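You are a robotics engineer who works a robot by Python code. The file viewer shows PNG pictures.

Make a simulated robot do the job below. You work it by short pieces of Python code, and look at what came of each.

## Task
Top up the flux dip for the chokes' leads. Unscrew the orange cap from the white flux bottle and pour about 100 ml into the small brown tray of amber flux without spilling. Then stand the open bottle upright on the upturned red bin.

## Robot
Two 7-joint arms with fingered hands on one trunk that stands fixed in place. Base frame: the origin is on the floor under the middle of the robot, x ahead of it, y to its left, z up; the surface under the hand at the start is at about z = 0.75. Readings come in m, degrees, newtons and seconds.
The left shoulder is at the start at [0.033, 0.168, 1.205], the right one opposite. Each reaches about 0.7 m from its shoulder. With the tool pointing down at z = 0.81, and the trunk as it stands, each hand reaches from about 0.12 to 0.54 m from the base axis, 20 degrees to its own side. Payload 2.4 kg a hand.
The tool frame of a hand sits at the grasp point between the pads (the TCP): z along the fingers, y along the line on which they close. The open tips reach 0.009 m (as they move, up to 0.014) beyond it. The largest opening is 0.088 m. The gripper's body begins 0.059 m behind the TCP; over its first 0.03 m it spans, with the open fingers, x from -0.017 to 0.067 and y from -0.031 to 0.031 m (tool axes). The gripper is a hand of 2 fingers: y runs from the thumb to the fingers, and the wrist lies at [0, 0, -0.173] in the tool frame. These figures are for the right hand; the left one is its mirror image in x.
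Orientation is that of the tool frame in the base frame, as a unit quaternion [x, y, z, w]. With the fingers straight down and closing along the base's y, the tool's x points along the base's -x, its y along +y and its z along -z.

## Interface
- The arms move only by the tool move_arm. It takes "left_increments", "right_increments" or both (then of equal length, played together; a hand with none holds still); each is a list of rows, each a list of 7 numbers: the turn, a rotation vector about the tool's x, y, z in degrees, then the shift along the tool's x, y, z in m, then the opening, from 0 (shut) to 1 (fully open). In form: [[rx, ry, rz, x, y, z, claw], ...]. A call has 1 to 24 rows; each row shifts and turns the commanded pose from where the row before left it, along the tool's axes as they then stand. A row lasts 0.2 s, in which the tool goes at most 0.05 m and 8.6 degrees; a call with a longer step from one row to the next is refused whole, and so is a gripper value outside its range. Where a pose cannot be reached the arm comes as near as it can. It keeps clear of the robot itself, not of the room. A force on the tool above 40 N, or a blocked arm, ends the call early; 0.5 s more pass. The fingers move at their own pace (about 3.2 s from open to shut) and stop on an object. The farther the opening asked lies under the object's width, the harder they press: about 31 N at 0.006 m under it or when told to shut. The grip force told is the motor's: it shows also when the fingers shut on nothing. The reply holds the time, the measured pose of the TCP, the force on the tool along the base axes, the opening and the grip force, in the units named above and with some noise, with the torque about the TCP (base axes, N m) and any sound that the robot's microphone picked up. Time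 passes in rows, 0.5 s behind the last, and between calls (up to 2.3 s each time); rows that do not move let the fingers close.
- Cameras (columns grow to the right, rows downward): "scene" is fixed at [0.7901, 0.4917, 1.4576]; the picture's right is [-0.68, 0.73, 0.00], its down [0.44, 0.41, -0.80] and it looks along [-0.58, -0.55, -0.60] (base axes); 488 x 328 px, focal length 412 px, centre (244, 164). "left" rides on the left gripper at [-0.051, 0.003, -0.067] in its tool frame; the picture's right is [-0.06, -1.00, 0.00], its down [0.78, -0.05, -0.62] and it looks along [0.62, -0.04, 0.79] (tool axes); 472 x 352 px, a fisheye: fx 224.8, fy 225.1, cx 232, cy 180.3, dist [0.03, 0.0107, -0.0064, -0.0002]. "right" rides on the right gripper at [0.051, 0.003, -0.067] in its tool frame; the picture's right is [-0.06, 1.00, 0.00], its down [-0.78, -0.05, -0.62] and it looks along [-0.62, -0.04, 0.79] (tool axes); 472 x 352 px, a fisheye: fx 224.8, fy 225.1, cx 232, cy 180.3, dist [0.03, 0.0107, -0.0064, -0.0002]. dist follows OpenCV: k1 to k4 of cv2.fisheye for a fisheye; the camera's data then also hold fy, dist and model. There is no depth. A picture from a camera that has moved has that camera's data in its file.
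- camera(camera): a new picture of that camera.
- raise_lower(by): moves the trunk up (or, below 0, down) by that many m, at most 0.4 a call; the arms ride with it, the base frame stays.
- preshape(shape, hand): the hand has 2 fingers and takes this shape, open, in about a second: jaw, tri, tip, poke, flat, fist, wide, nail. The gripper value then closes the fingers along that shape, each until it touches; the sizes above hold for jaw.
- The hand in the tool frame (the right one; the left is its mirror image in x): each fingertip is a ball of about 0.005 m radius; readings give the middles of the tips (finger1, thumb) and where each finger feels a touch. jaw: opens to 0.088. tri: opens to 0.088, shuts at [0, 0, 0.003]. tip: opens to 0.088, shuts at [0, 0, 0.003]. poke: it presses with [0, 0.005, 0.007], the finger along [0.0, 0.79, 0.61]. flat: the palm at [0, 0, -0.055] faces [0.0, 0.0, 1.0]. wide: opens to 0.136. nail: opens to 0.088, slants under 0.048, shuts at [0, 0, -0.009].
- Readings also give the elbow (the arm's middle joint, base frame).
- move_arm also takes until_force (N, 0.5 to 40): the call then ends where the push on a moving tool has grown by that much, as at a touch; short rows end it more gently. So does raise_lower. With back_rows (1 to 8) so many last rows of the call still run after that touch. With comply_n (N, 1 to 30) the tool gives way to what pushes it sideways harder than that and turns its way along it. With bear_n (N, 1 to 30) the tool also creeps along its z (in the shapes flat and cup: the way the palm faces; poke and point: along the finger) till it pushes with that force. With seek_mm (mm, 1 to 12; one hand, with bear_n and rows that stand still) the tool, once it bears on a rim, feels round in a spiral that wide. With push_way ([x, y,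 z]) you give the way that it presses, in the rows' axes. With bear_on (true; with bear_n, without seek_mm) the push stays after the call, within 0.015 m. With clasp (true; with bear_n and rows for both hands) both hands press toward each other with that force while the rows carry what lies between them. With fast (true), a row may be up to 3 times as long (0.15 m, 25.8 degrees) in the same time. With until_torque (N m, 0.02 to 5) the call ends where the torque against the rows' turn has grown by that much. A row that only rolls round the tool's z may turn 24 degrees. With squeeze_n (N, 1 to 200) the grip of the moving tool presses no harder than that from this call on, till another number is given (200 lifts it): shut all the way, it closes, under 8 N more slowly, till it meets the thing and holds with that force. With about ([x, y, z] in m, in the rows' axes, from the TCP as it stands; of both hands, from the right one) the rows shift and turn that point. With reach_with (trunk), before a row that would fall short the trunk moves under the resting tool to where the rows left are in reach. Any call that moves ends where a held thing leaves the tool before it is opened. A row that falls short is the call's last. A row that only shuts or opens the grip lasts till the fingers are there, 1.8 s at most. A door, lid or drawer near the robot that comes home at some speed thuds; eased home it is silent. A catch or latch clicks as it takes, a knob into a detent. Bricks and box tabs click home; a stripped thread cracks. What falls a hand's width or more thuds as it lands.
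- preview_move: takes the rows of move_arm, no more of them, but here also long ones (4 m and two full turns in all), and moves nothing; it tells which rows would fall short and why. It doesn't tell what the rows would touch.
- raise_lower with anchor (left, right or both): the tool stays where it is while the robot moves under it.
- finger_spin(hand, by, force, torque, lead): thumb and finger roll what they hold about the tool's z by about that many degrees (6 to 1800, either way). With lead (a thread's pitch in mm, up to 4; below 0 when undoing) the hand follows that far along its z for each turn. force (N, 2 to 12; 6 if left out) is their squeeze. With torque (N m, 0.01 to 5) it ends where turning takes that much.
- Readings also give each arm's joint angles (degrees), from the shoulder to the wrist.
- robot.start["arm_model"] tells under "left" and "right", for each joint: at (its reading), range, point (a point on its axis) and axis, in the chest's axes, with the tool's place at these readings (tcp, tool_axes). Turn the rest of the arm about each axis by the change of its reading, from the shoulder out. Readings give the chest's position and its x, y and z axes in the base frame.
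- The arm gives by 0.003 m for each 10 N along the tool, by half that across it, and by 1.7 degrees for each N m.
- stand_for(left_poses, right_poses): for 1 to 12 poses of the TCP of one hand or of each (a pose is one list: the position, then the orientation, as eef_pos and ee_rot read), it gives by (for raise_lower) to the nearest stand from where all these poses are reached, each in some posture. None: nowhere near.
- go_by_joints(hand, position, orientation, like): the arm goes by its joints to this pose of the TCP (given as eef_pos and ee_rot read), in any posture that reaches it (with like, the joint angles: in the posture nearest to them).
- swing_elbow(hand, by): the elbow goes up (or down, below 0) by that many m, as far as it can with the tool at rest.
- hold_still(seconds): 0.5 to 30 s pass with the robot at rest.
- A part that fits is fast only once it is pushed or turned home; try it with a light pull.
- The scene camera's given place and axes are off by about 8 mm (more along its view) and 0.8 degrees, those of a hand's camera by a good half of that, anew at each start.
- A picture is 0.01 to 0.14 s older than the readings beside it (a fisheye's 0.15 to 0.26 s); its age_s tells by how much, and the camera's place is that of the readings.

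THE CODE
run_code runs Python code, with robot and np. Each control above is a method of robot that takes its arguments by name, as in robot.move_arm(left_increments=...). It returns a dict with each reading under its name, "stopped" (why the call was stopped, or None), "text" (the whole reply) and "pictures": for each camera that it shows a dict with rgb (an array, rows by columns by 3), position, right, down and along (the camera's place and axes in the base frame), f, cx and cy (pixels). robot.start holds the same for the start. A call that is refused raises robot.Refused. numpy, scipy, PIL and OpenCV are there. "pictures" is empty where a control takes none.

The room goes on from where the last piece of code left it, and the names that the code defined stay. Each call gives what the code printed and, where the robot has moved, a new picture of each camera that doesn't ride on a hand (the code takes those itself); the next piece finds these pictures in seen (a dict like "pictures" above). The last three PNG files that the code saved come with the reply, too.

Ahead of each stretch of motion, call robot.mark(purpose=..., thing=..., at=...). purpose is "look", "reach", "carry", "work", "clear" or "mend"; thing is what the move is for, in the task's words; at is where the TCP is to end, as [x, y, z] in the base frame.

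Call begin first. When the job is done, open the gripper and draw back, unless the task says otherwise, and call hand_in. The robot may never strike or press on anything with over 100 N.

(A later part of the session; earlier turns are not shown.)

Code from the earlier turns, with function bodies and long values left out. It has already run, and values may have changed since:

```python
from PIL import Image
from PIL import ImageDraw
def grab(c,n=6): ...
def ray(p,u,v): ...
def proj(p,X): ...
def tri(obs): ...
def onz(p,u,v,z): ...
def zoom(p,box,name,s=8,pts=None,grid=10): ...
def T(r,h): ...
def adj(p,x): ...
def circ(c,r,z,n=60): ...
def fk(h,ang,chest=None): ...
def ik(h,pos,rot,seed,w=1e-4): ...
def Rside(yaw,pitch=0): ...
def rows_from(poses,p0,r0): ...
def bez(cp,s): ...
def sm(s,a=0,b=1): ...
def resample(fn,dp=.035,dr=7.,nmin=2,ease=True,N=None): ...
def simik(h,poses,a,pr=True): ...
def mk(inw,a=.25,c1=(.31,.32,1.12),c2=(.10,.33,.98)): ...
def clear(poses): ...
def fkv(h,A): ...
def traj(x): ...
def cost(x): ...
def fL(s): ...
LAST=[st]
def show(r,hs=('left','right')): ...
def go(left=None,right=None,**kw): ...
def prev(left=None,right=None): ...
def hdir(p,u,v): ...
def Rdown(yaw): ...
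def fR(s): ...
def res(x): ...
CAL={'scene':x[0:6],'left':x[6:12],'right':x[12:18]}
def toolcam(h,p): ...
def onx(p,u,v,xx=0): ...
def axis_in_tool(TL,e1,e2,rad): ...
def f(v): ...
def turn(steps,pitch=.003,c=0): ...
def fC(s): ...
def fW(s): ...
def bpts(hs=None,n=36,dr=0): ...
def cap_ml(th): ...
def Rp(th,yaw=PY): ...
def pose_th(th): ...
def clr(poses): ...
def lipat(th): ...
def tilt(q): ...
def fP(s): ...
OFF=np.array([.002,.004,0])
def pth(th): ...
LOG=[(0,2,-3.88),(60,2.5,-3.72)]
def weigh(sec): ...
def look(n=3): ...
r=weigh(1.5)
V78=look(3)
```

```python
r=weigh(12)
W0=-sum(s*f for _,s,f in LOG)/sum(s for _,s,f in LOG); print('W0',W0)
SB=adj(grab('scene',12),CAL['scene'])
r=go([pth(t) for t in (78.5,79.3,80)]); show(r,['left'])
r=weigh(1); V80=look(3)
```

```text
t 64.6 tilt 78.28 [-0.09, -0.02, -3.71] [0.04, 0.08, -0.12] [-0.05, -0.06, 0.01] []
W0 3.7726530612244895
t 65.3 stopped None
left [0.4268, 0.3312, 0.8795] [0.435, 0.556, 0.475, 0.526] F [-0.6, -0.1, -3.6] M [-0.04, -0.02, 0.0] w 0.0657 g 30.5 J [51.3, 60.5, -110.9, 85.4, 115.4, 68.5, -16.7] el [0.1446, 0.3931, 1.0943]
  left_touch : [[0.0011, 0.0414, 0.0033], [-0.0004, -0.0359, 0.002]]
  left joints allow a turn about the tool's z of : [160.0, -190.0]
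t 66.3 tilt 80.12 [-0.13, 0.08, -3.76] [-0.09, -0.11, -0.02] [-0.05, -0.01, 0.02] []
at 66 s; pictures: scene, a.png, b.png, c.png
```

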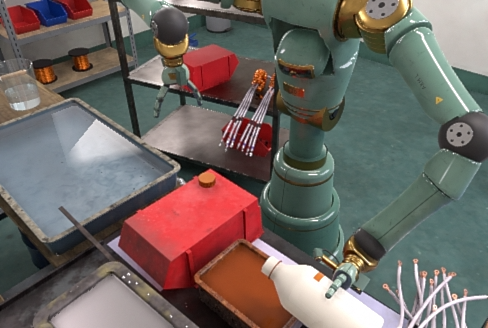

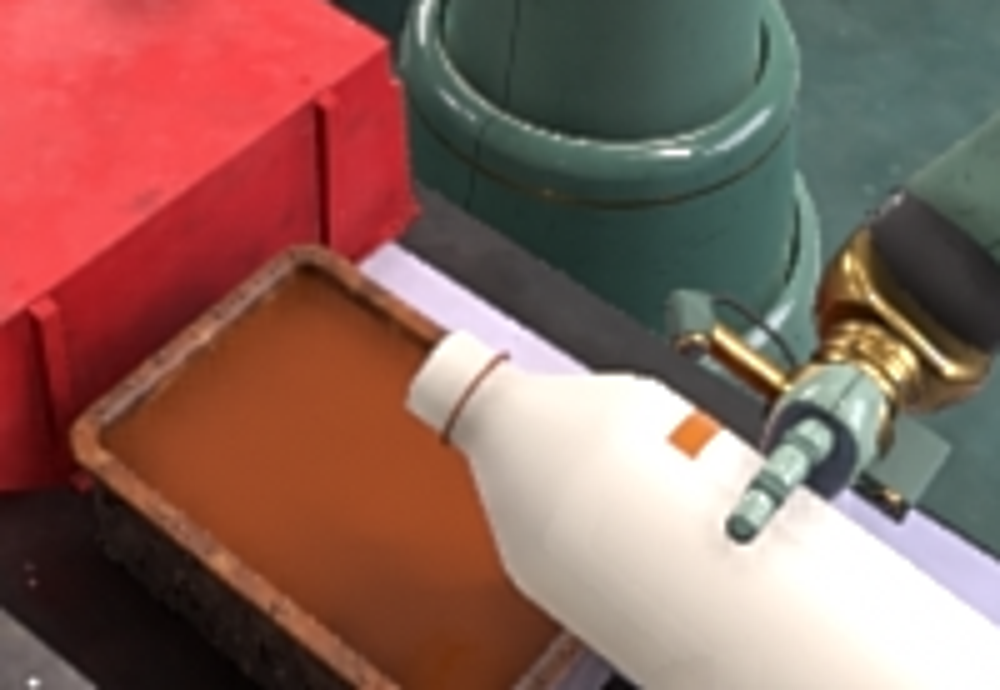

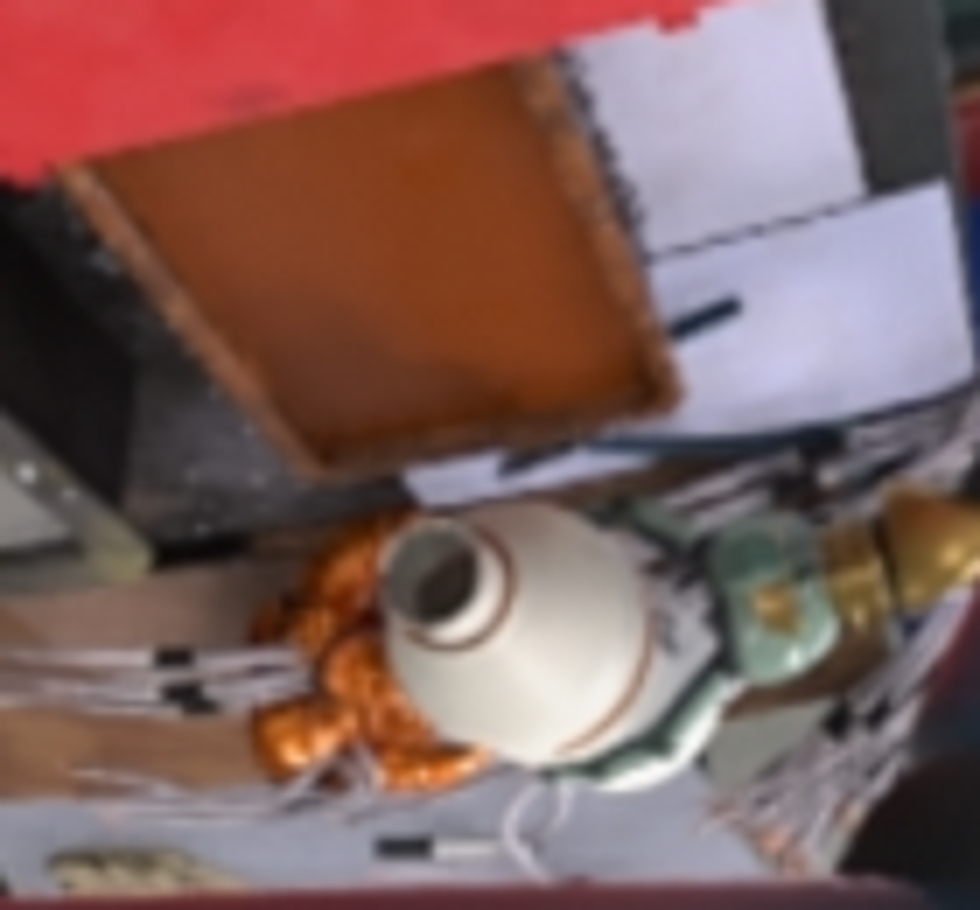

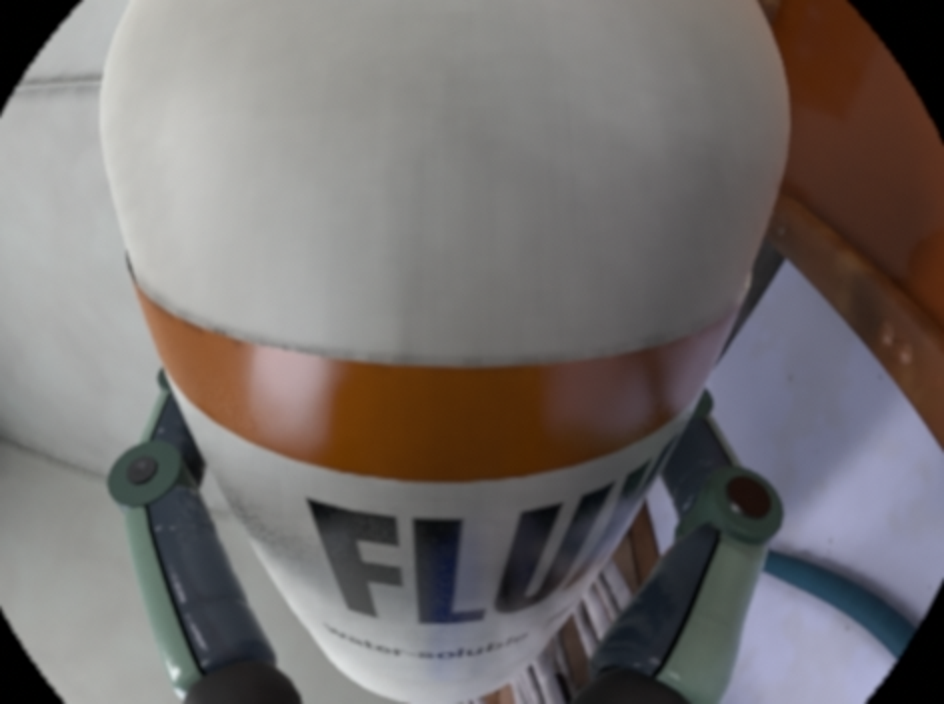

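```python
def mouthstrip(ps,name='b.png'):
    ims=[Image.fromarray(p['rgb']).crop((215,235,275,300)).resize((420,455),Image.BICUBIC).rotate(180) for p in ps]
    W=Image.new('RGB',(420*min(4,len(ims)),455*((len(ims)+3)//4)))
    for i,m in enumerate(ims): W.paste(m,(420*(i%4),455*(i//4)))
    W.save(name)
r=go([pth(t) for t in (80.5,81.2,81.7)]); show(r,['left'])
m1=grab('right',3)
r=weigh(1); V82=look(3)
mouthstrip([V78[2],V80[2],m1,V82[2]])
```

```text
t 67.2 stopped None
left [0.4264, 0.3299, 0.8796] [0.443, 0.549, 0.482, 0.519] F [0.2, -1.1, -3.3] M [-0.04, -0.03, 0.0] w 0.0657 g 31.7 J [51.5, 60.5, -111.0, 85.5, 115.4, 68.4, -18.5] el [0.1436, 0.3917, 1.0967]
  left_touch : [[0.0, 0.041, 0.0024], [0.0003, -0.0357, 0.0018]]
  left joints allow a turn about the tool's z of : [160.0, -190.0]
t 68.3 tilt 81.84 [-0.29, -0.04, -3.77] [0.0, 0.17, 0.05] [-0.02, -0.01, -0.02] []
at 68 s; pictures: scene, a.png, c.png, b.png
```

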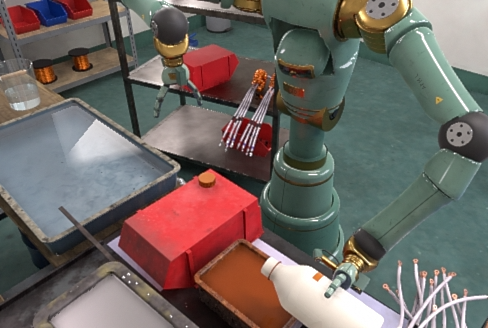

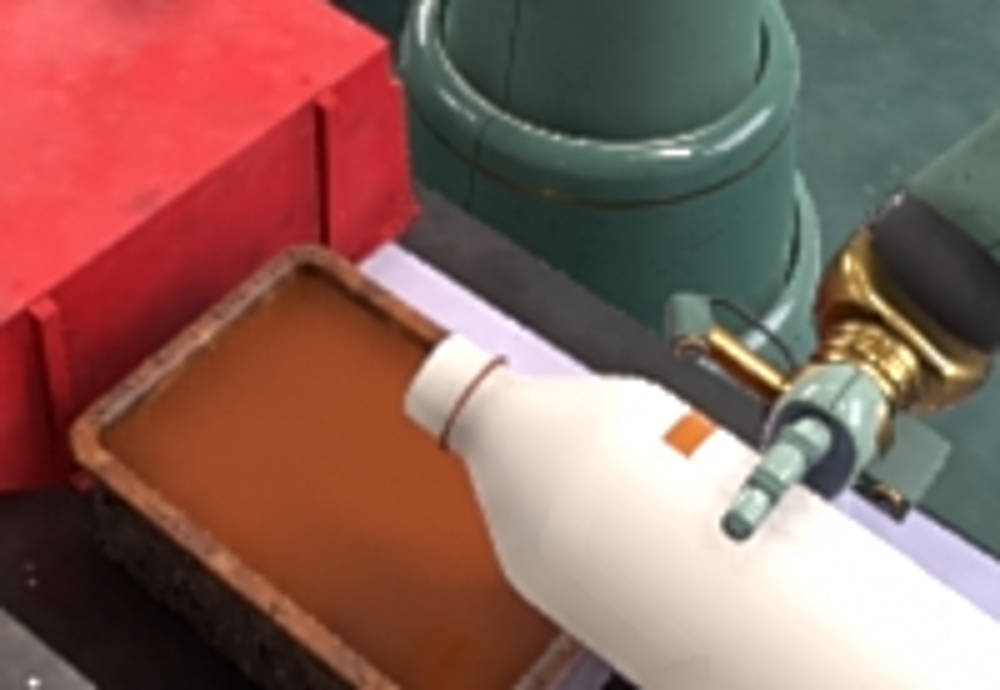

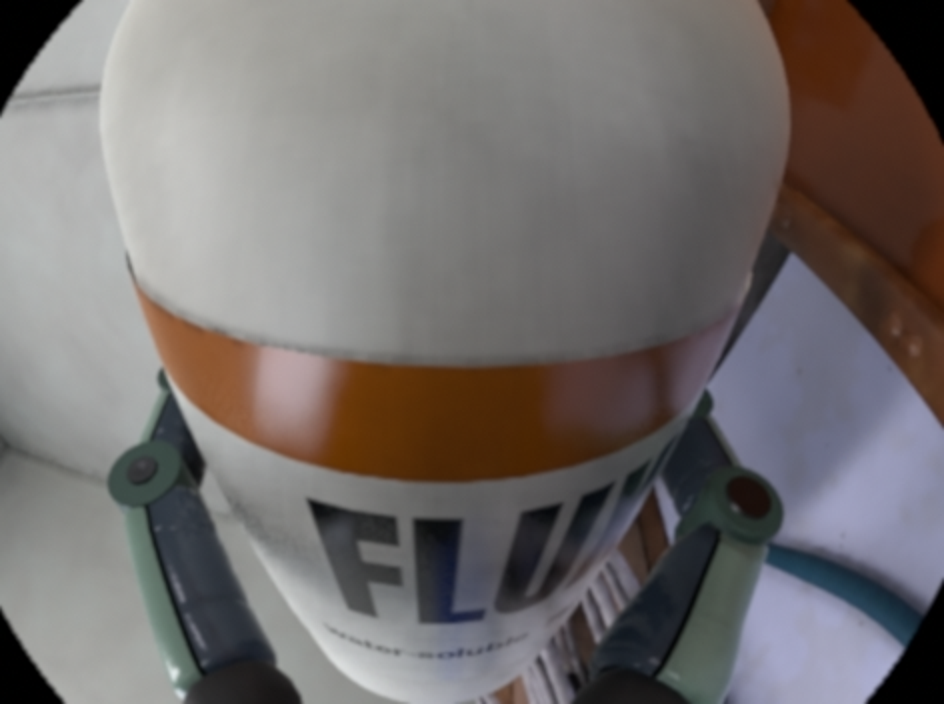

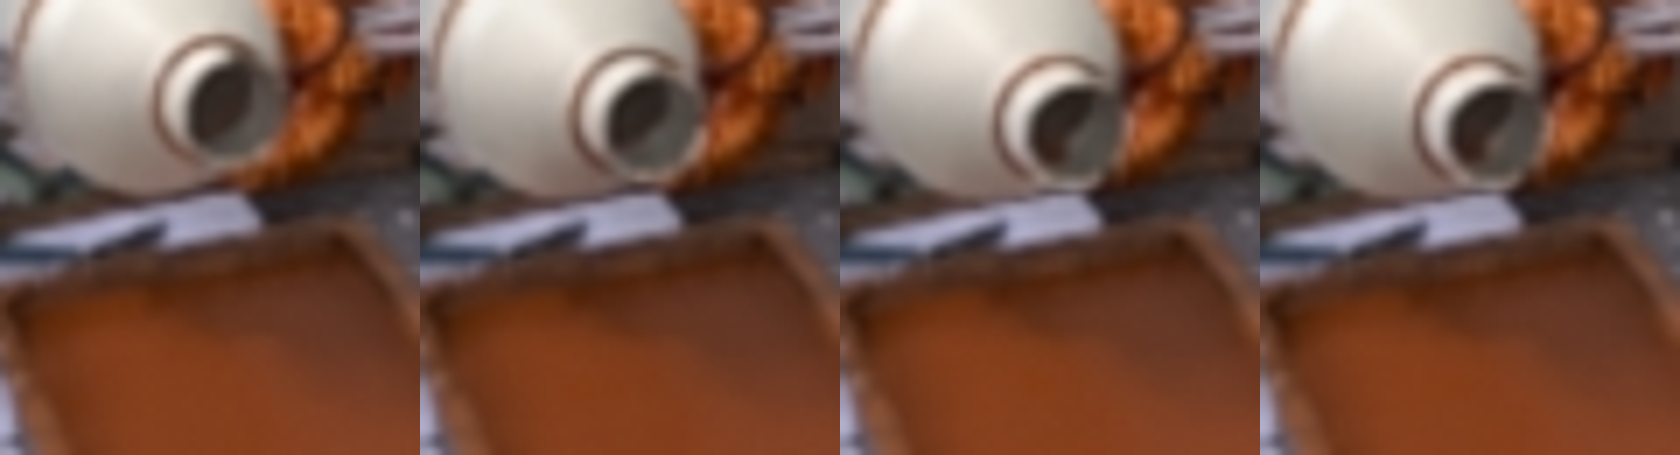

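```python
W0=-np.mean([f for _,s,f in LOG]); print('W0',W0); NB=len(LOG)
r=go([pth(t) for t in (82.2,82.9,83.6,84.3,85,85.6,86)]); show(r,['left'])
ms=[grab('right',2)]; TS=[]
for i in range(5):
    r=weigh(1); TS.append((r['time'],tilt(T(r,'left')[1]),W0+r['left_mean force'][2])); ms.append(grab('right',2))
    if len(TS)>=2 and np.mean([t[2] for t in TS[-2:]])>.9:
        r=go([pth(t) for t in (84.5,82,80)]); break
print(TS)
V86=look(4); mouthstrip(ms)
```

```text
W0 3.79125
t 69.8 stopped None
left [0.4278, 0.3311, 0.8841] [0.463, 0.534, 0.5, 0.501] F [-0.3, -1.3, -2.8] M [-0.01, 0.02, -0.01] w 0.0659 g 31.3 J [51.8, 61.1, -111.0, 86.4, 115.5, 68.4, -23.0] el [0.1424, 0.3897, 1.0968]
  left_touch : [[0.0001, 0.0406, 0.0031], [-0.0002, -0.0359, 0.0021]]
  left joints allow a turn about the tool's z of : [150.0, -200.0]
t 70.9 tilt 85.98 [-0.07, -0.04, -3.84] [0.16, 0.12, -0.19] [-0.02, -0.03, 0.0] []
t 72.0 tilt 85.98 [0.02, 0.16, -3.41] [-0.02, -0.03, 0.27] [-0.02, -0.02, 0.02] []
t 73.1 tilt 85.98 [-0.01, -0.23, -3.52] [-0.06, 0.3, -0.12] [-0.01, -0.01, 0.01] []
t 74.2 tilt 85.98 [0.07, -0.4, -3.38] [0.05, 0.09, 0.06] [-0.04, 0.0, -0.03] []
t 75.3 tilt 85.98 [0.07, 0.16, -3.22] [0.19, -0.13, 0.06] [-0.01, 0.01, 0.02] []
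[(70.9, 85.97982393207757, np.float64(-0.04875000000000007)), (72.0, 85.97982393207757, np.float64(0.38124999999999964)), (73.1, 85.97982393207757, np.float64(0.27124999999999977)), (74.2, 85.97982393207757, np.float64(0.4112499999999999)), (75.3, 85.97982393207757, np.float64(0.5712499999999996))]
at 76 s; pictures: scene, a.png, c.png, b.png
```

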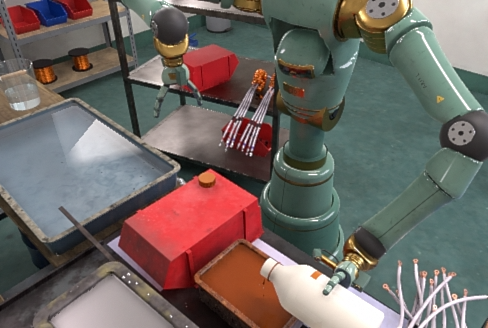

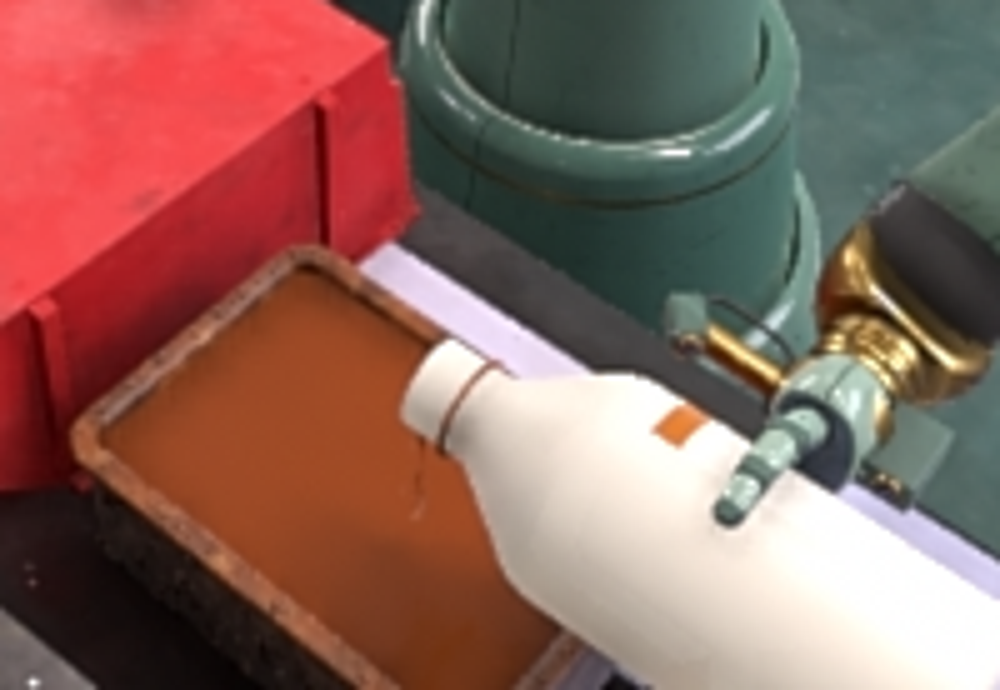

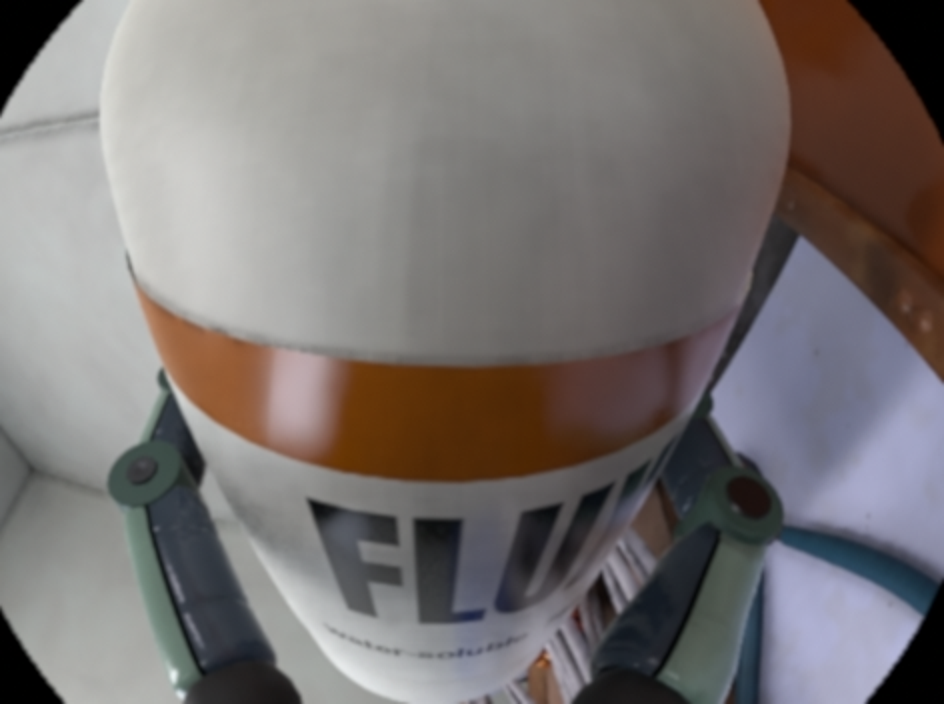

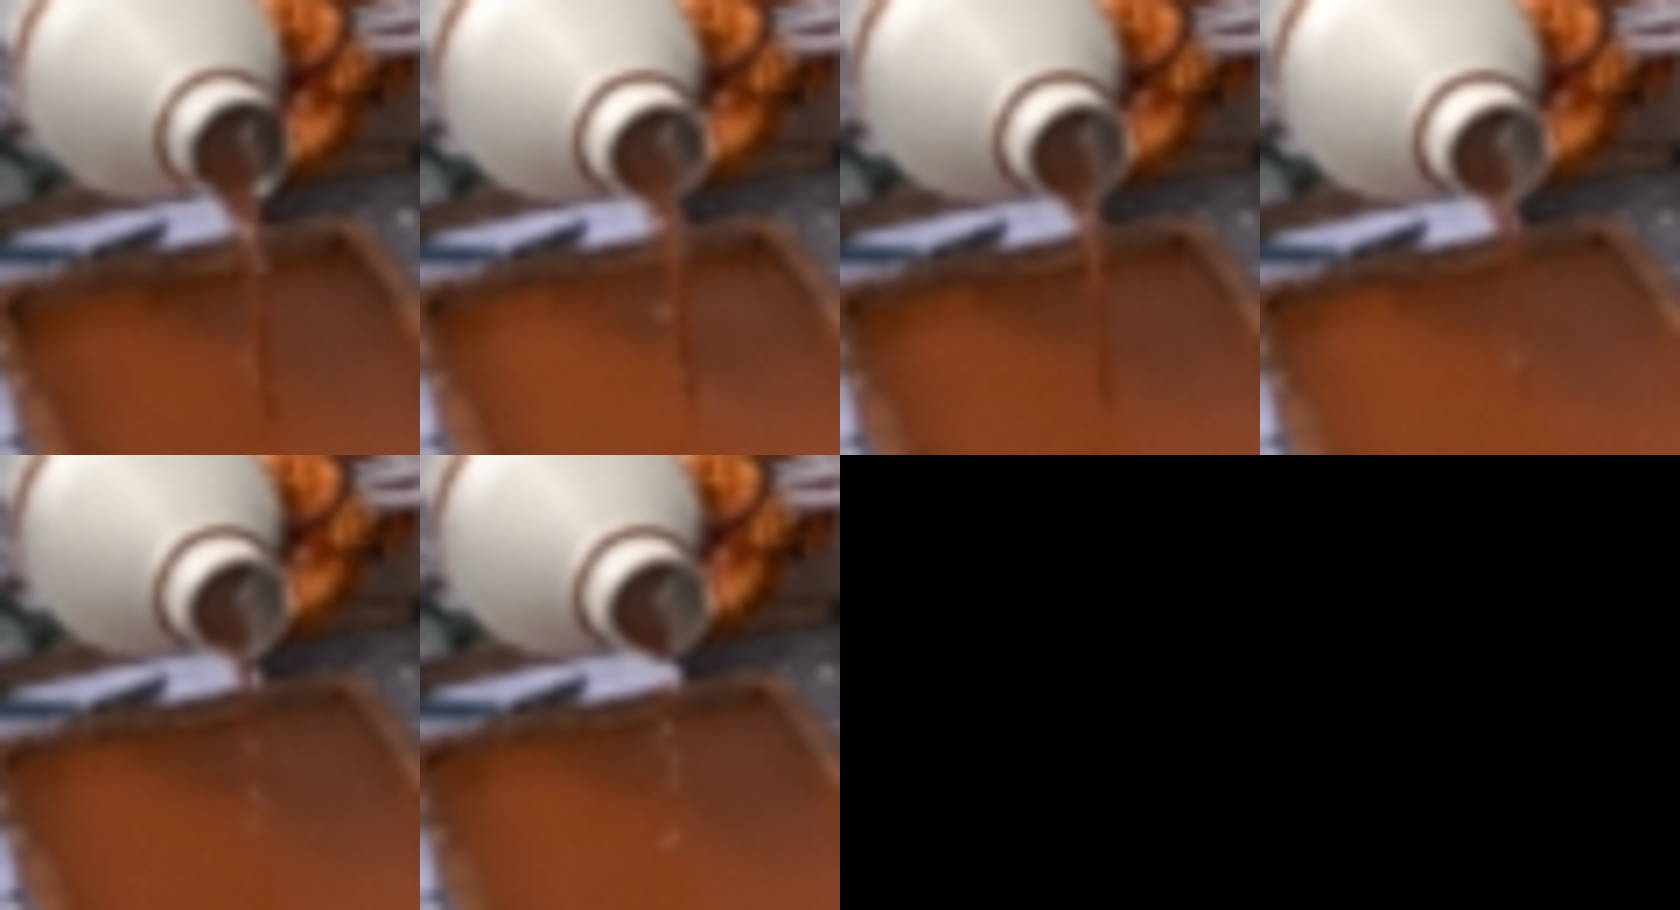

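```python
from scipy.ndimage import map_coordinates
def wallprof(p,a,b,zs=np.arange(.800,.835,.00025)):
    out=[]
    for z in zs:
        X=np.c_[np.linspace(a[0],b[0],80),np.linspace(a[1],b[1],80),np.full(80,z)]; uv=proj(p,X)
        out.append([map_coordinates(p['rgb'][...,c].astype(float),[uv[:,1],uv[:,0]],order=3).mean() for c in range(3)])
    return zs,np.array(out)
def plotprof(ps,name='a.png'):
    W=Image.new('RGB',(1450,900),'white'); d=ImageDraw.Draw(W); cols=['black','red','blue','green','orange','purple']
    for j,(a,b) in enumerate([((.39,.1049),(.475,.1071)),((.3733,.118),(.373,.17))]):
        for i,p in enumerate(ps):
            zs,o=wallprof(p,a,b)
            for c in (0,2): d.line([((z-.8)*40000+20,440+450*j-v*2.3) for z,v in zip(zs,o[:,c])],fill=cols[i])
    for z in np.arange(.8,.835,.002): d.line([(z-.8)*40000+20,0,(z-.8)*40000+20,900],fill=(220,220,220)); d.text(((z-.8)*40000+22,445),f'{z:.3f}',fill='black')
    W.save(name)
Sn=adj(grab('scene',6),CAL['scene'])
plotprof([SB,V82[0],V86[0],Sn])
print(robot.camera(camera='scene')['taken'])
```

```text
at 81 s; pictures: a.png
```

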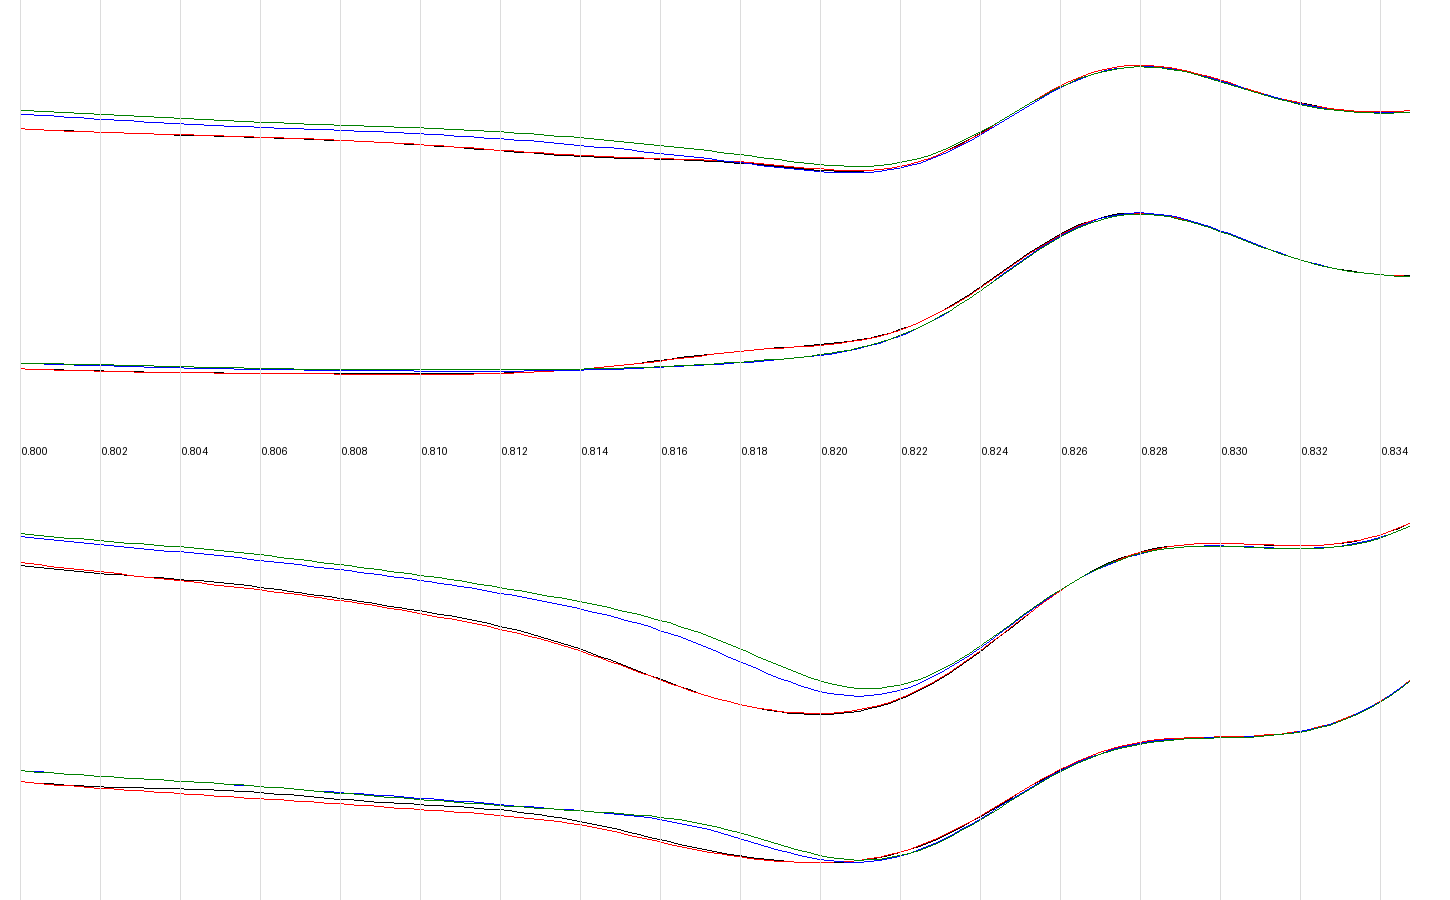

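```python
ms=[]
for i in range(8):
    r=weigh(1); TS.append((r['time'],tilt(T(r,'left')[1]),W0+r['left_mean force'][2]))
    if i in (0,7): ms.append(grab('right',1))
print('poured N',np.mean([t[2] for t in TS[-8:]]))
Sn2=adj(grab('scene',6),CAL['scene'])
plotprof([SB,V86[0],Sn,Sn2]); mouthstrip(ms)
```

```text
t 83.9 tilt 85.98 [0.41, -0.1, -3.16] [0.19, -0.01, -0.16] [-0.02, -0.03, 0.0] []
t 85.0 tilt 85.98 [0.01, 0.09, -3.16] [-0.05, -0.23, -0.08] [-0.02, 0.02, 0.0] []
t 86.0 tilt 85.98 [0.0, -0.07, -3.05] [-0.07, -0.21, -0.2] [-0.02, 0.0, 0.01] []
t 87.0 tilt 85.98 [-0.08, -0.12, -3.32] [-0.04, 0.16, -0.02] [-0.05, -0.02, 0.0] []
t 88.0 tilt 85.98 [-0.18, 0.27, -3.23] [-0.39, -0.28, 0.19] [-0.01, -0.01, 0.02] []
t 89.1 tilt 85.98 [0.18, -0.13, -3.16] [0.16, -0.06, 0.13] [-0.03, -0.02, -0.03] []
t 90.1 tilt 85.98 [-0.06, 0.16, -2.83] [-0.1, 0.1, 0.13] [-0.03, -0.02, -0.04] []
t 91.1 tilt 85.98 [-0.11, -0.12, -3.08] [-0.21, 0.0, 0.12] [-0.01, 0.01, 0.0] []
poured N 0.6674999999999998
at 91 s; pictures: scene, a.png, b.png
```

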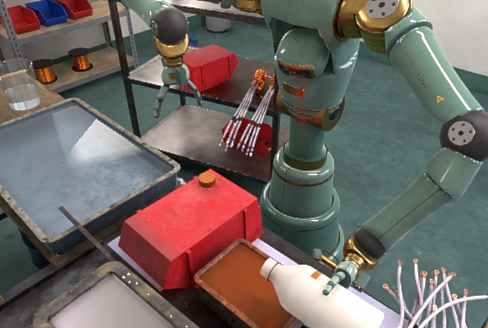

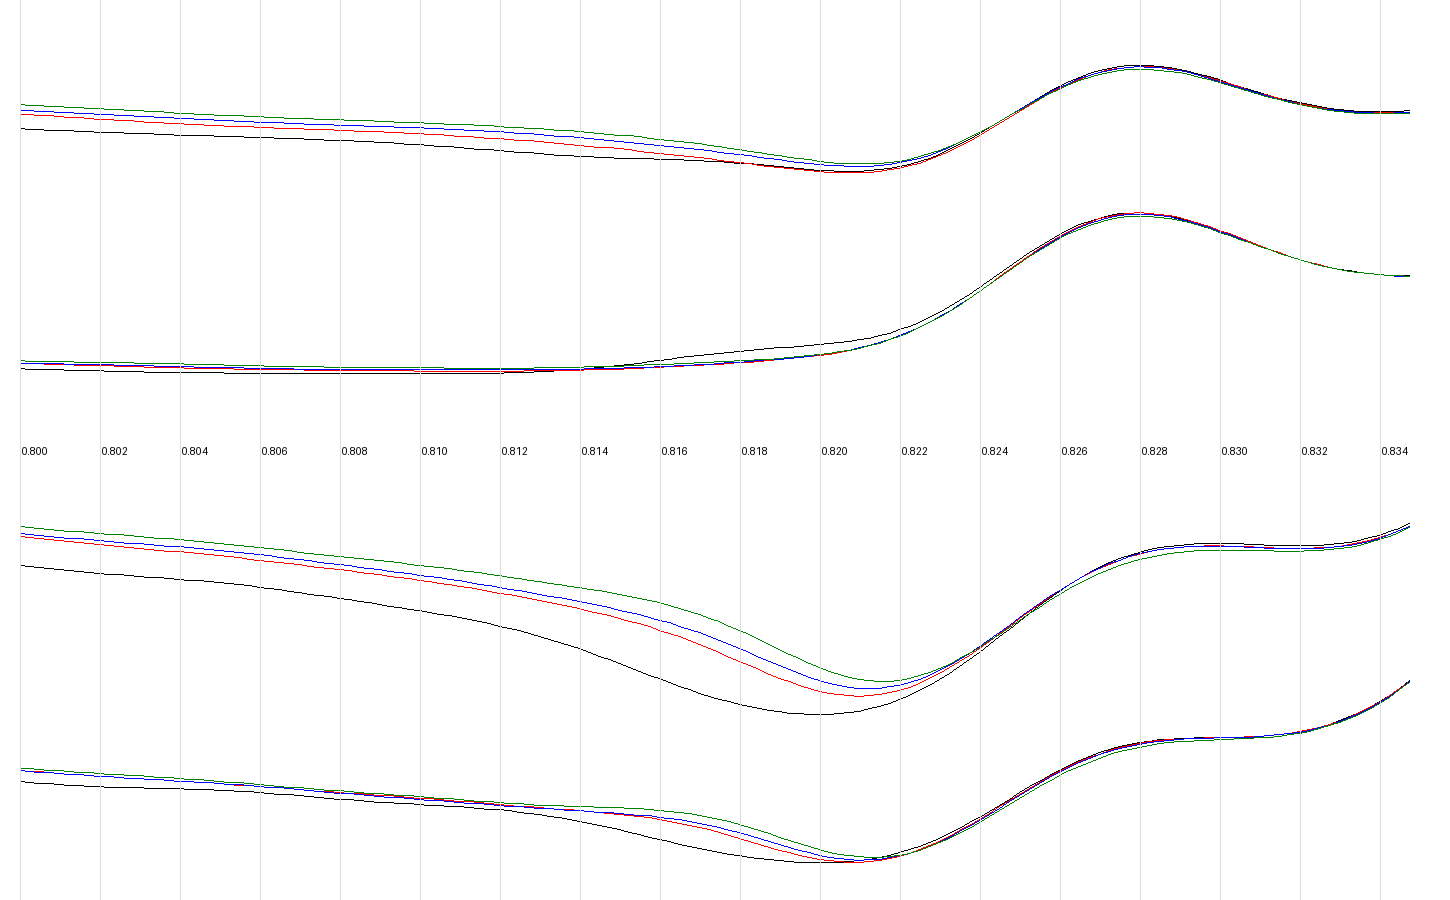

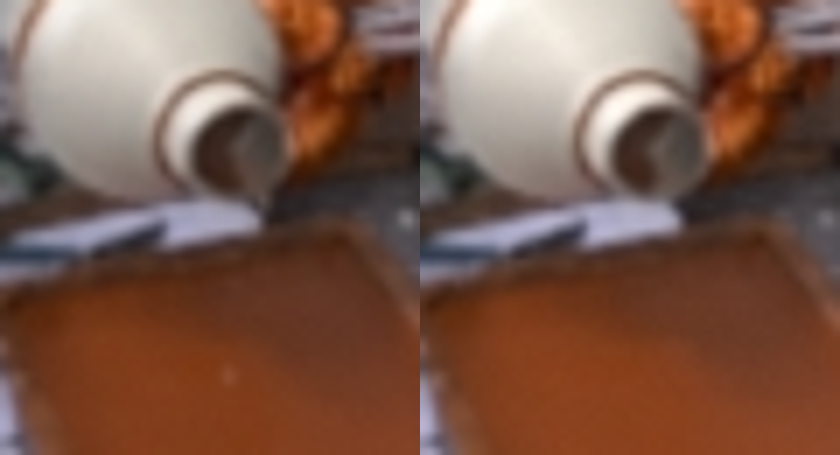

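```python
r=go([pth(t) for t in (86.4,86.9,87.3)]); show(r,['left'])
ms=[grab('right',1)]
for i in range(8):
    r=weigh(1); TS.append((r['time'],tilt(T(r,'left')[1]),W0+r['left_mean force'][2]))
    if i in (1,4,7): ms.append(grab('right',1))
print('poured N',np.round([t[2] for t in TS[-8:]],2))
Sn3=adj(grab('scene',6),CAL['scene'])
plotprof([SB,V86[0],Sn2,Sn3]); mouthstrip(ms)
```

```text
t 91.7 stopped None
left [0.4278, 0.3299, 0.8836] [0.469, 0.528, 0.507, 0.495] F [0.7, 0.6, -2.7] M [0.0, 0.01, -0.01] w 0.0659 g 31.3 J [52.0, 61.1, -111.0, 86.5, 115.6, 68.2, -24.4] el [0.1416, 0.392, 1.1013]
  left_touch : [[-0.0002, 0.0413, 0.0026], [0.0003, -0.036, 0.002]]
  left joints allow a turn about the tool's z of : [150.0, -200.0]
t 92.8 tilt 87.3 [-0.08, 0.01, -3.25] [-0.01, -0.17, -0.04] [-0.04, 0.04, 0.02] []
t 93.8 tilt 87.3 [-0.13, -0.21, -3.13] [0.12, -0.03, -0.01] [-0.05, -0.02, 0.01] []
t 94.9 tilt 87.3 [0.14, 0.14, -3.16] [0.13, 0.0, -0.03] [-0.02, -0.01, 0.01] []
t 95.9 tilt 87.3 [0.02, -0.31, -3.08] [0.05, 0.13, 0.05] [-0.05, -0.02, 0.02] []
t 96.9 tilt 87.3 [-0.27, 0.01, -3.06] [0.09, -0.01, -0.05] [-0.02, 0.01, -0.04] []
t 98.0 tilt 87.3 [-0.05, -0.18, -2.93] [0.19, 0.09, -0.1] [-0.03, -0.01, -0.01] []
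t 99.0 tilt 87.3 [0.16, -0.08, -2.88] [-0.14, 0.1, -0.29] [0.02, 0.02, -0.01] []
t 100.0 tilt 87.3 [0.13, -0.2, -2.88] [-0.09, 0.04, -0.16] [-0.03, 0.01, 0.0] []
poured N [0.54 0.66 0.63 0.71 0.73 0.86 0.91 0.91]
at 100 s; pictures: scene, a.png, b.png
```

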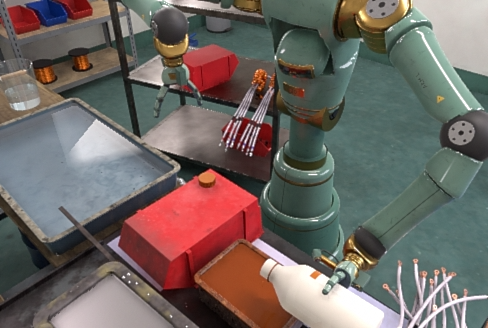

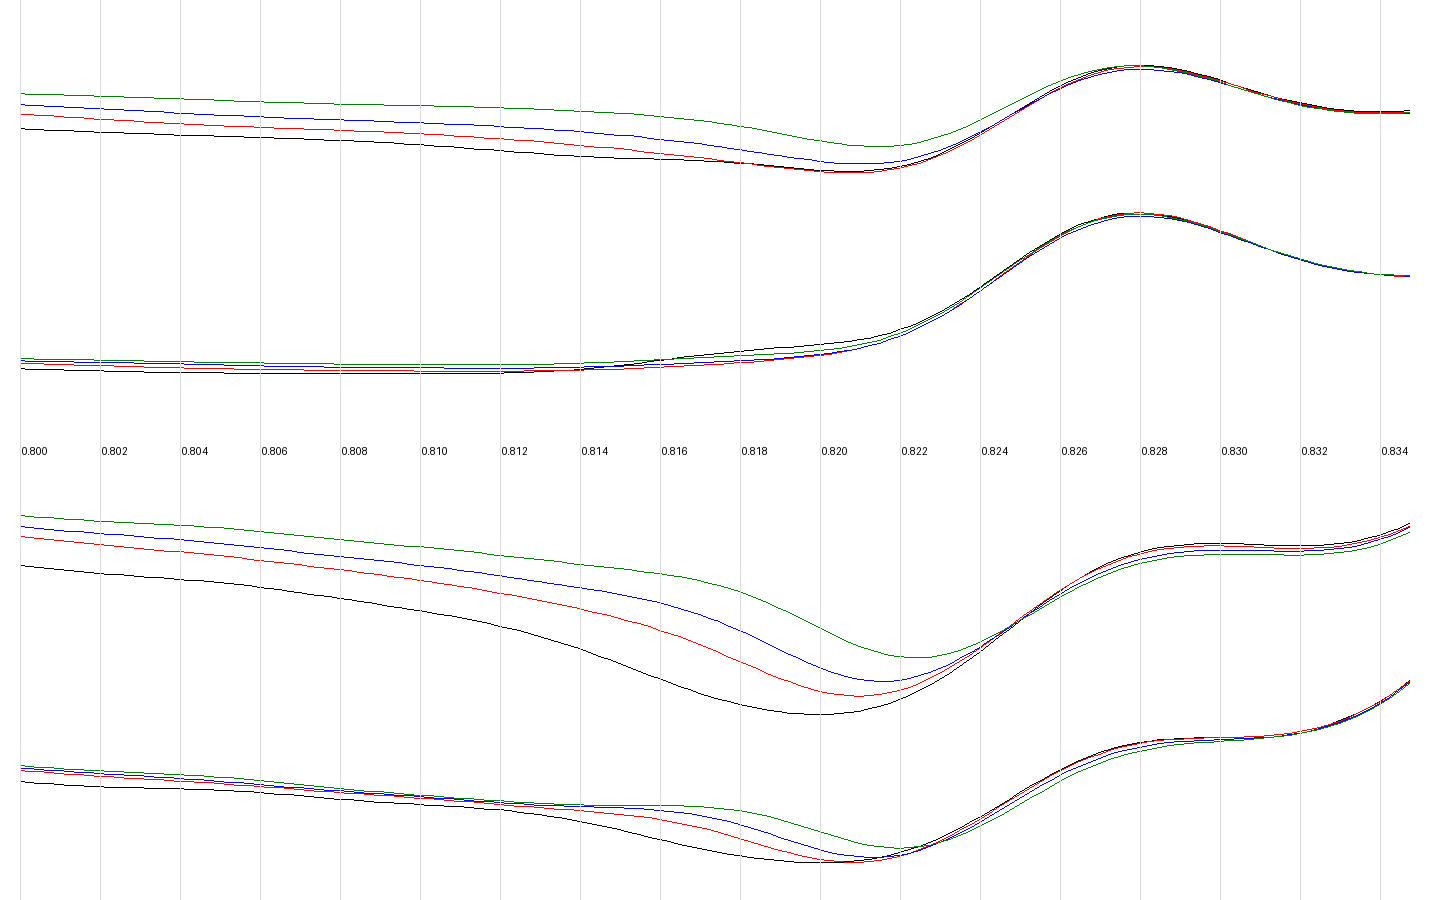

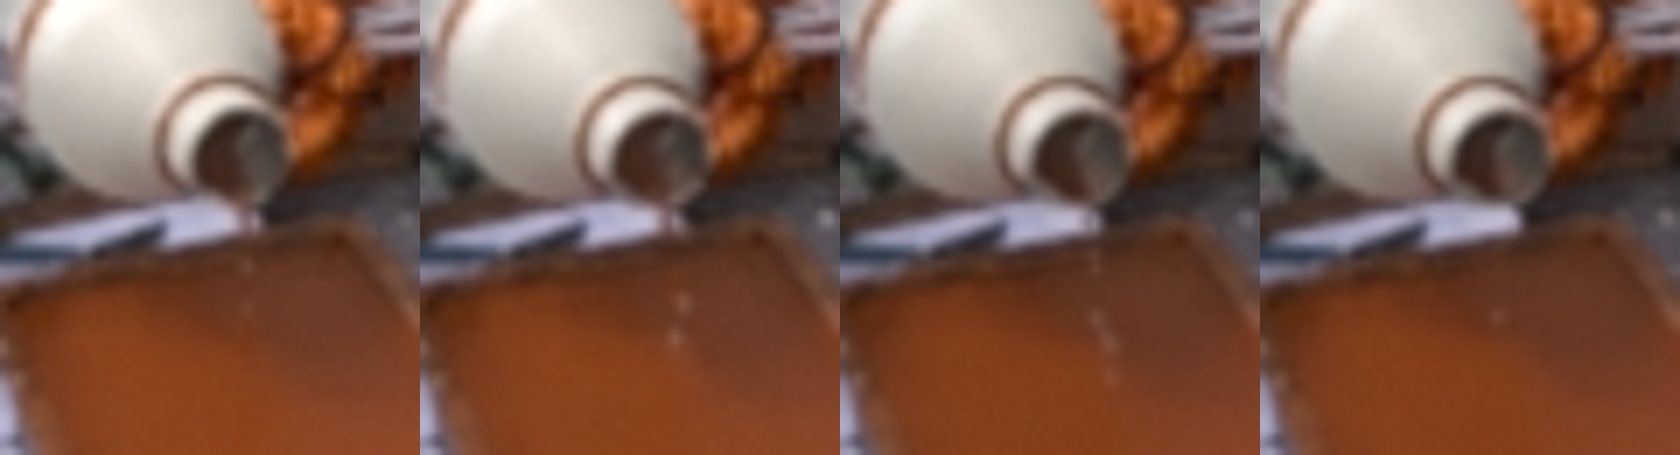

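```python
for i in range(3):
    r=weigh(1); TS.append((r['time'],tilt(T(r,'left')[1]),W0+r['left_mean force'][2]))
r=go([pth(t) for t in (86.6,85.2,83.4,81.5,80,79)]); show(r,['left'])
for i in range(7):
    r=weigh(1); TS.append((r['time'],tilt(T(r,'left')[1]),W0+r['left_mean force'][2]))
print('poured N',np.mean([t[2] for t in TS[-10:]]))
V9=look(8)
plotprof([SB,Sn2,Sn3,V9[0]],'c.png')
for p in (SB,V86[0],Sn2,Sn3,V9[0]):
    zs,o=wallprof(p,(.3733,.118),(.373,.17)); m=(zs>.811)&(zs<.823)
    print([round(float(zs[m][np.argmin(np.gradient(o[:,c])[m])]),4) for c in range(3)])
```

```text
t 103.6 tilt 87.3 [0.41, -0.08, -3.18] [0.21, 0.12, 0.11] [-0.01, -0.01, -0.01] []
t 104.6 tilt 87.3 [-0.11, 0.11, -2.91] [-0.17, 0.03, 0.12] [-0.01, -0.01, -0.02] []
t 105.7 tilt 87.3 [-0.16, 0.03, -3.0] [0.06, 0.09, -0.06] [-0.04, 0.01, 0.01] []
t 107.4 stopped None
left [0.4276, 0.3301, 0.8804] [0.431, 0.56, 0.471, 0.529] F [0.2, -0.1, -3.1] M [-0.06, -0.02, 0.02] w 0.0659 g 31.0 J [52.6, 60.4, -112.6, 85.8, 116.0, 69.0, -15.9] el [0.1407, 0.3892, 1.0948]
  left_touch : [[-0.0009, 0.0404, 0.003], [0.0001, -0.0362, 0.0021]]
  left joints allow a turn about the tool's z of : [160.0, -190.0]
t 108.4 tilt 79.26 [0.07, 0.12, -2.89] [0.03, 0.22, -0.1] [-0.04, 0.04, 0.01] []
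t 109.4 tilt 79.26 [-0.03, -0.07, -2.83] [0.75, 0.06, -0.05] [-0.07, 0.0, -0.04] []
t 110.4 tilt 79.26 [0.2, 0.03, -2.69] [-0.43, 0.17, -0.19] [-0.04, -0.01, -0.04] []
t 111.4 tilt 79.26 [-0.08, -0.18, -3.12] [-0.02, 0.18, -0.04] [-0.05, 0.0, -0.01] []
t 112.4 tilt 79.26 [0.19, -0.1, -3.06] [0.12, 0.15, 0.17] [-0.04, 0.0, -0.06] []
t 113.4 tilt 79.26 [0.27, 0.02, -2.97] [-0.04, 0.12, -0.15] [-0.05, 0.02, 0.02] []
t 114.4 tilt 79.26 [-0.27, 0.0, -2.69] [0.02, 0.13, 0.28] [-0.05, -0.04, -0.01] []
poured N 0.8572499999999998
[0.8155, 0.8155, 0.8157]
[0.818, 0.8182, 0.8182]
[0.8187, 0.819, 0.819]
[0.8197, 0.8197, 0.82]
[0.82, 0.82, 0.82]
at 114 s; pictures: scene, a.png, b.png, c.png
```

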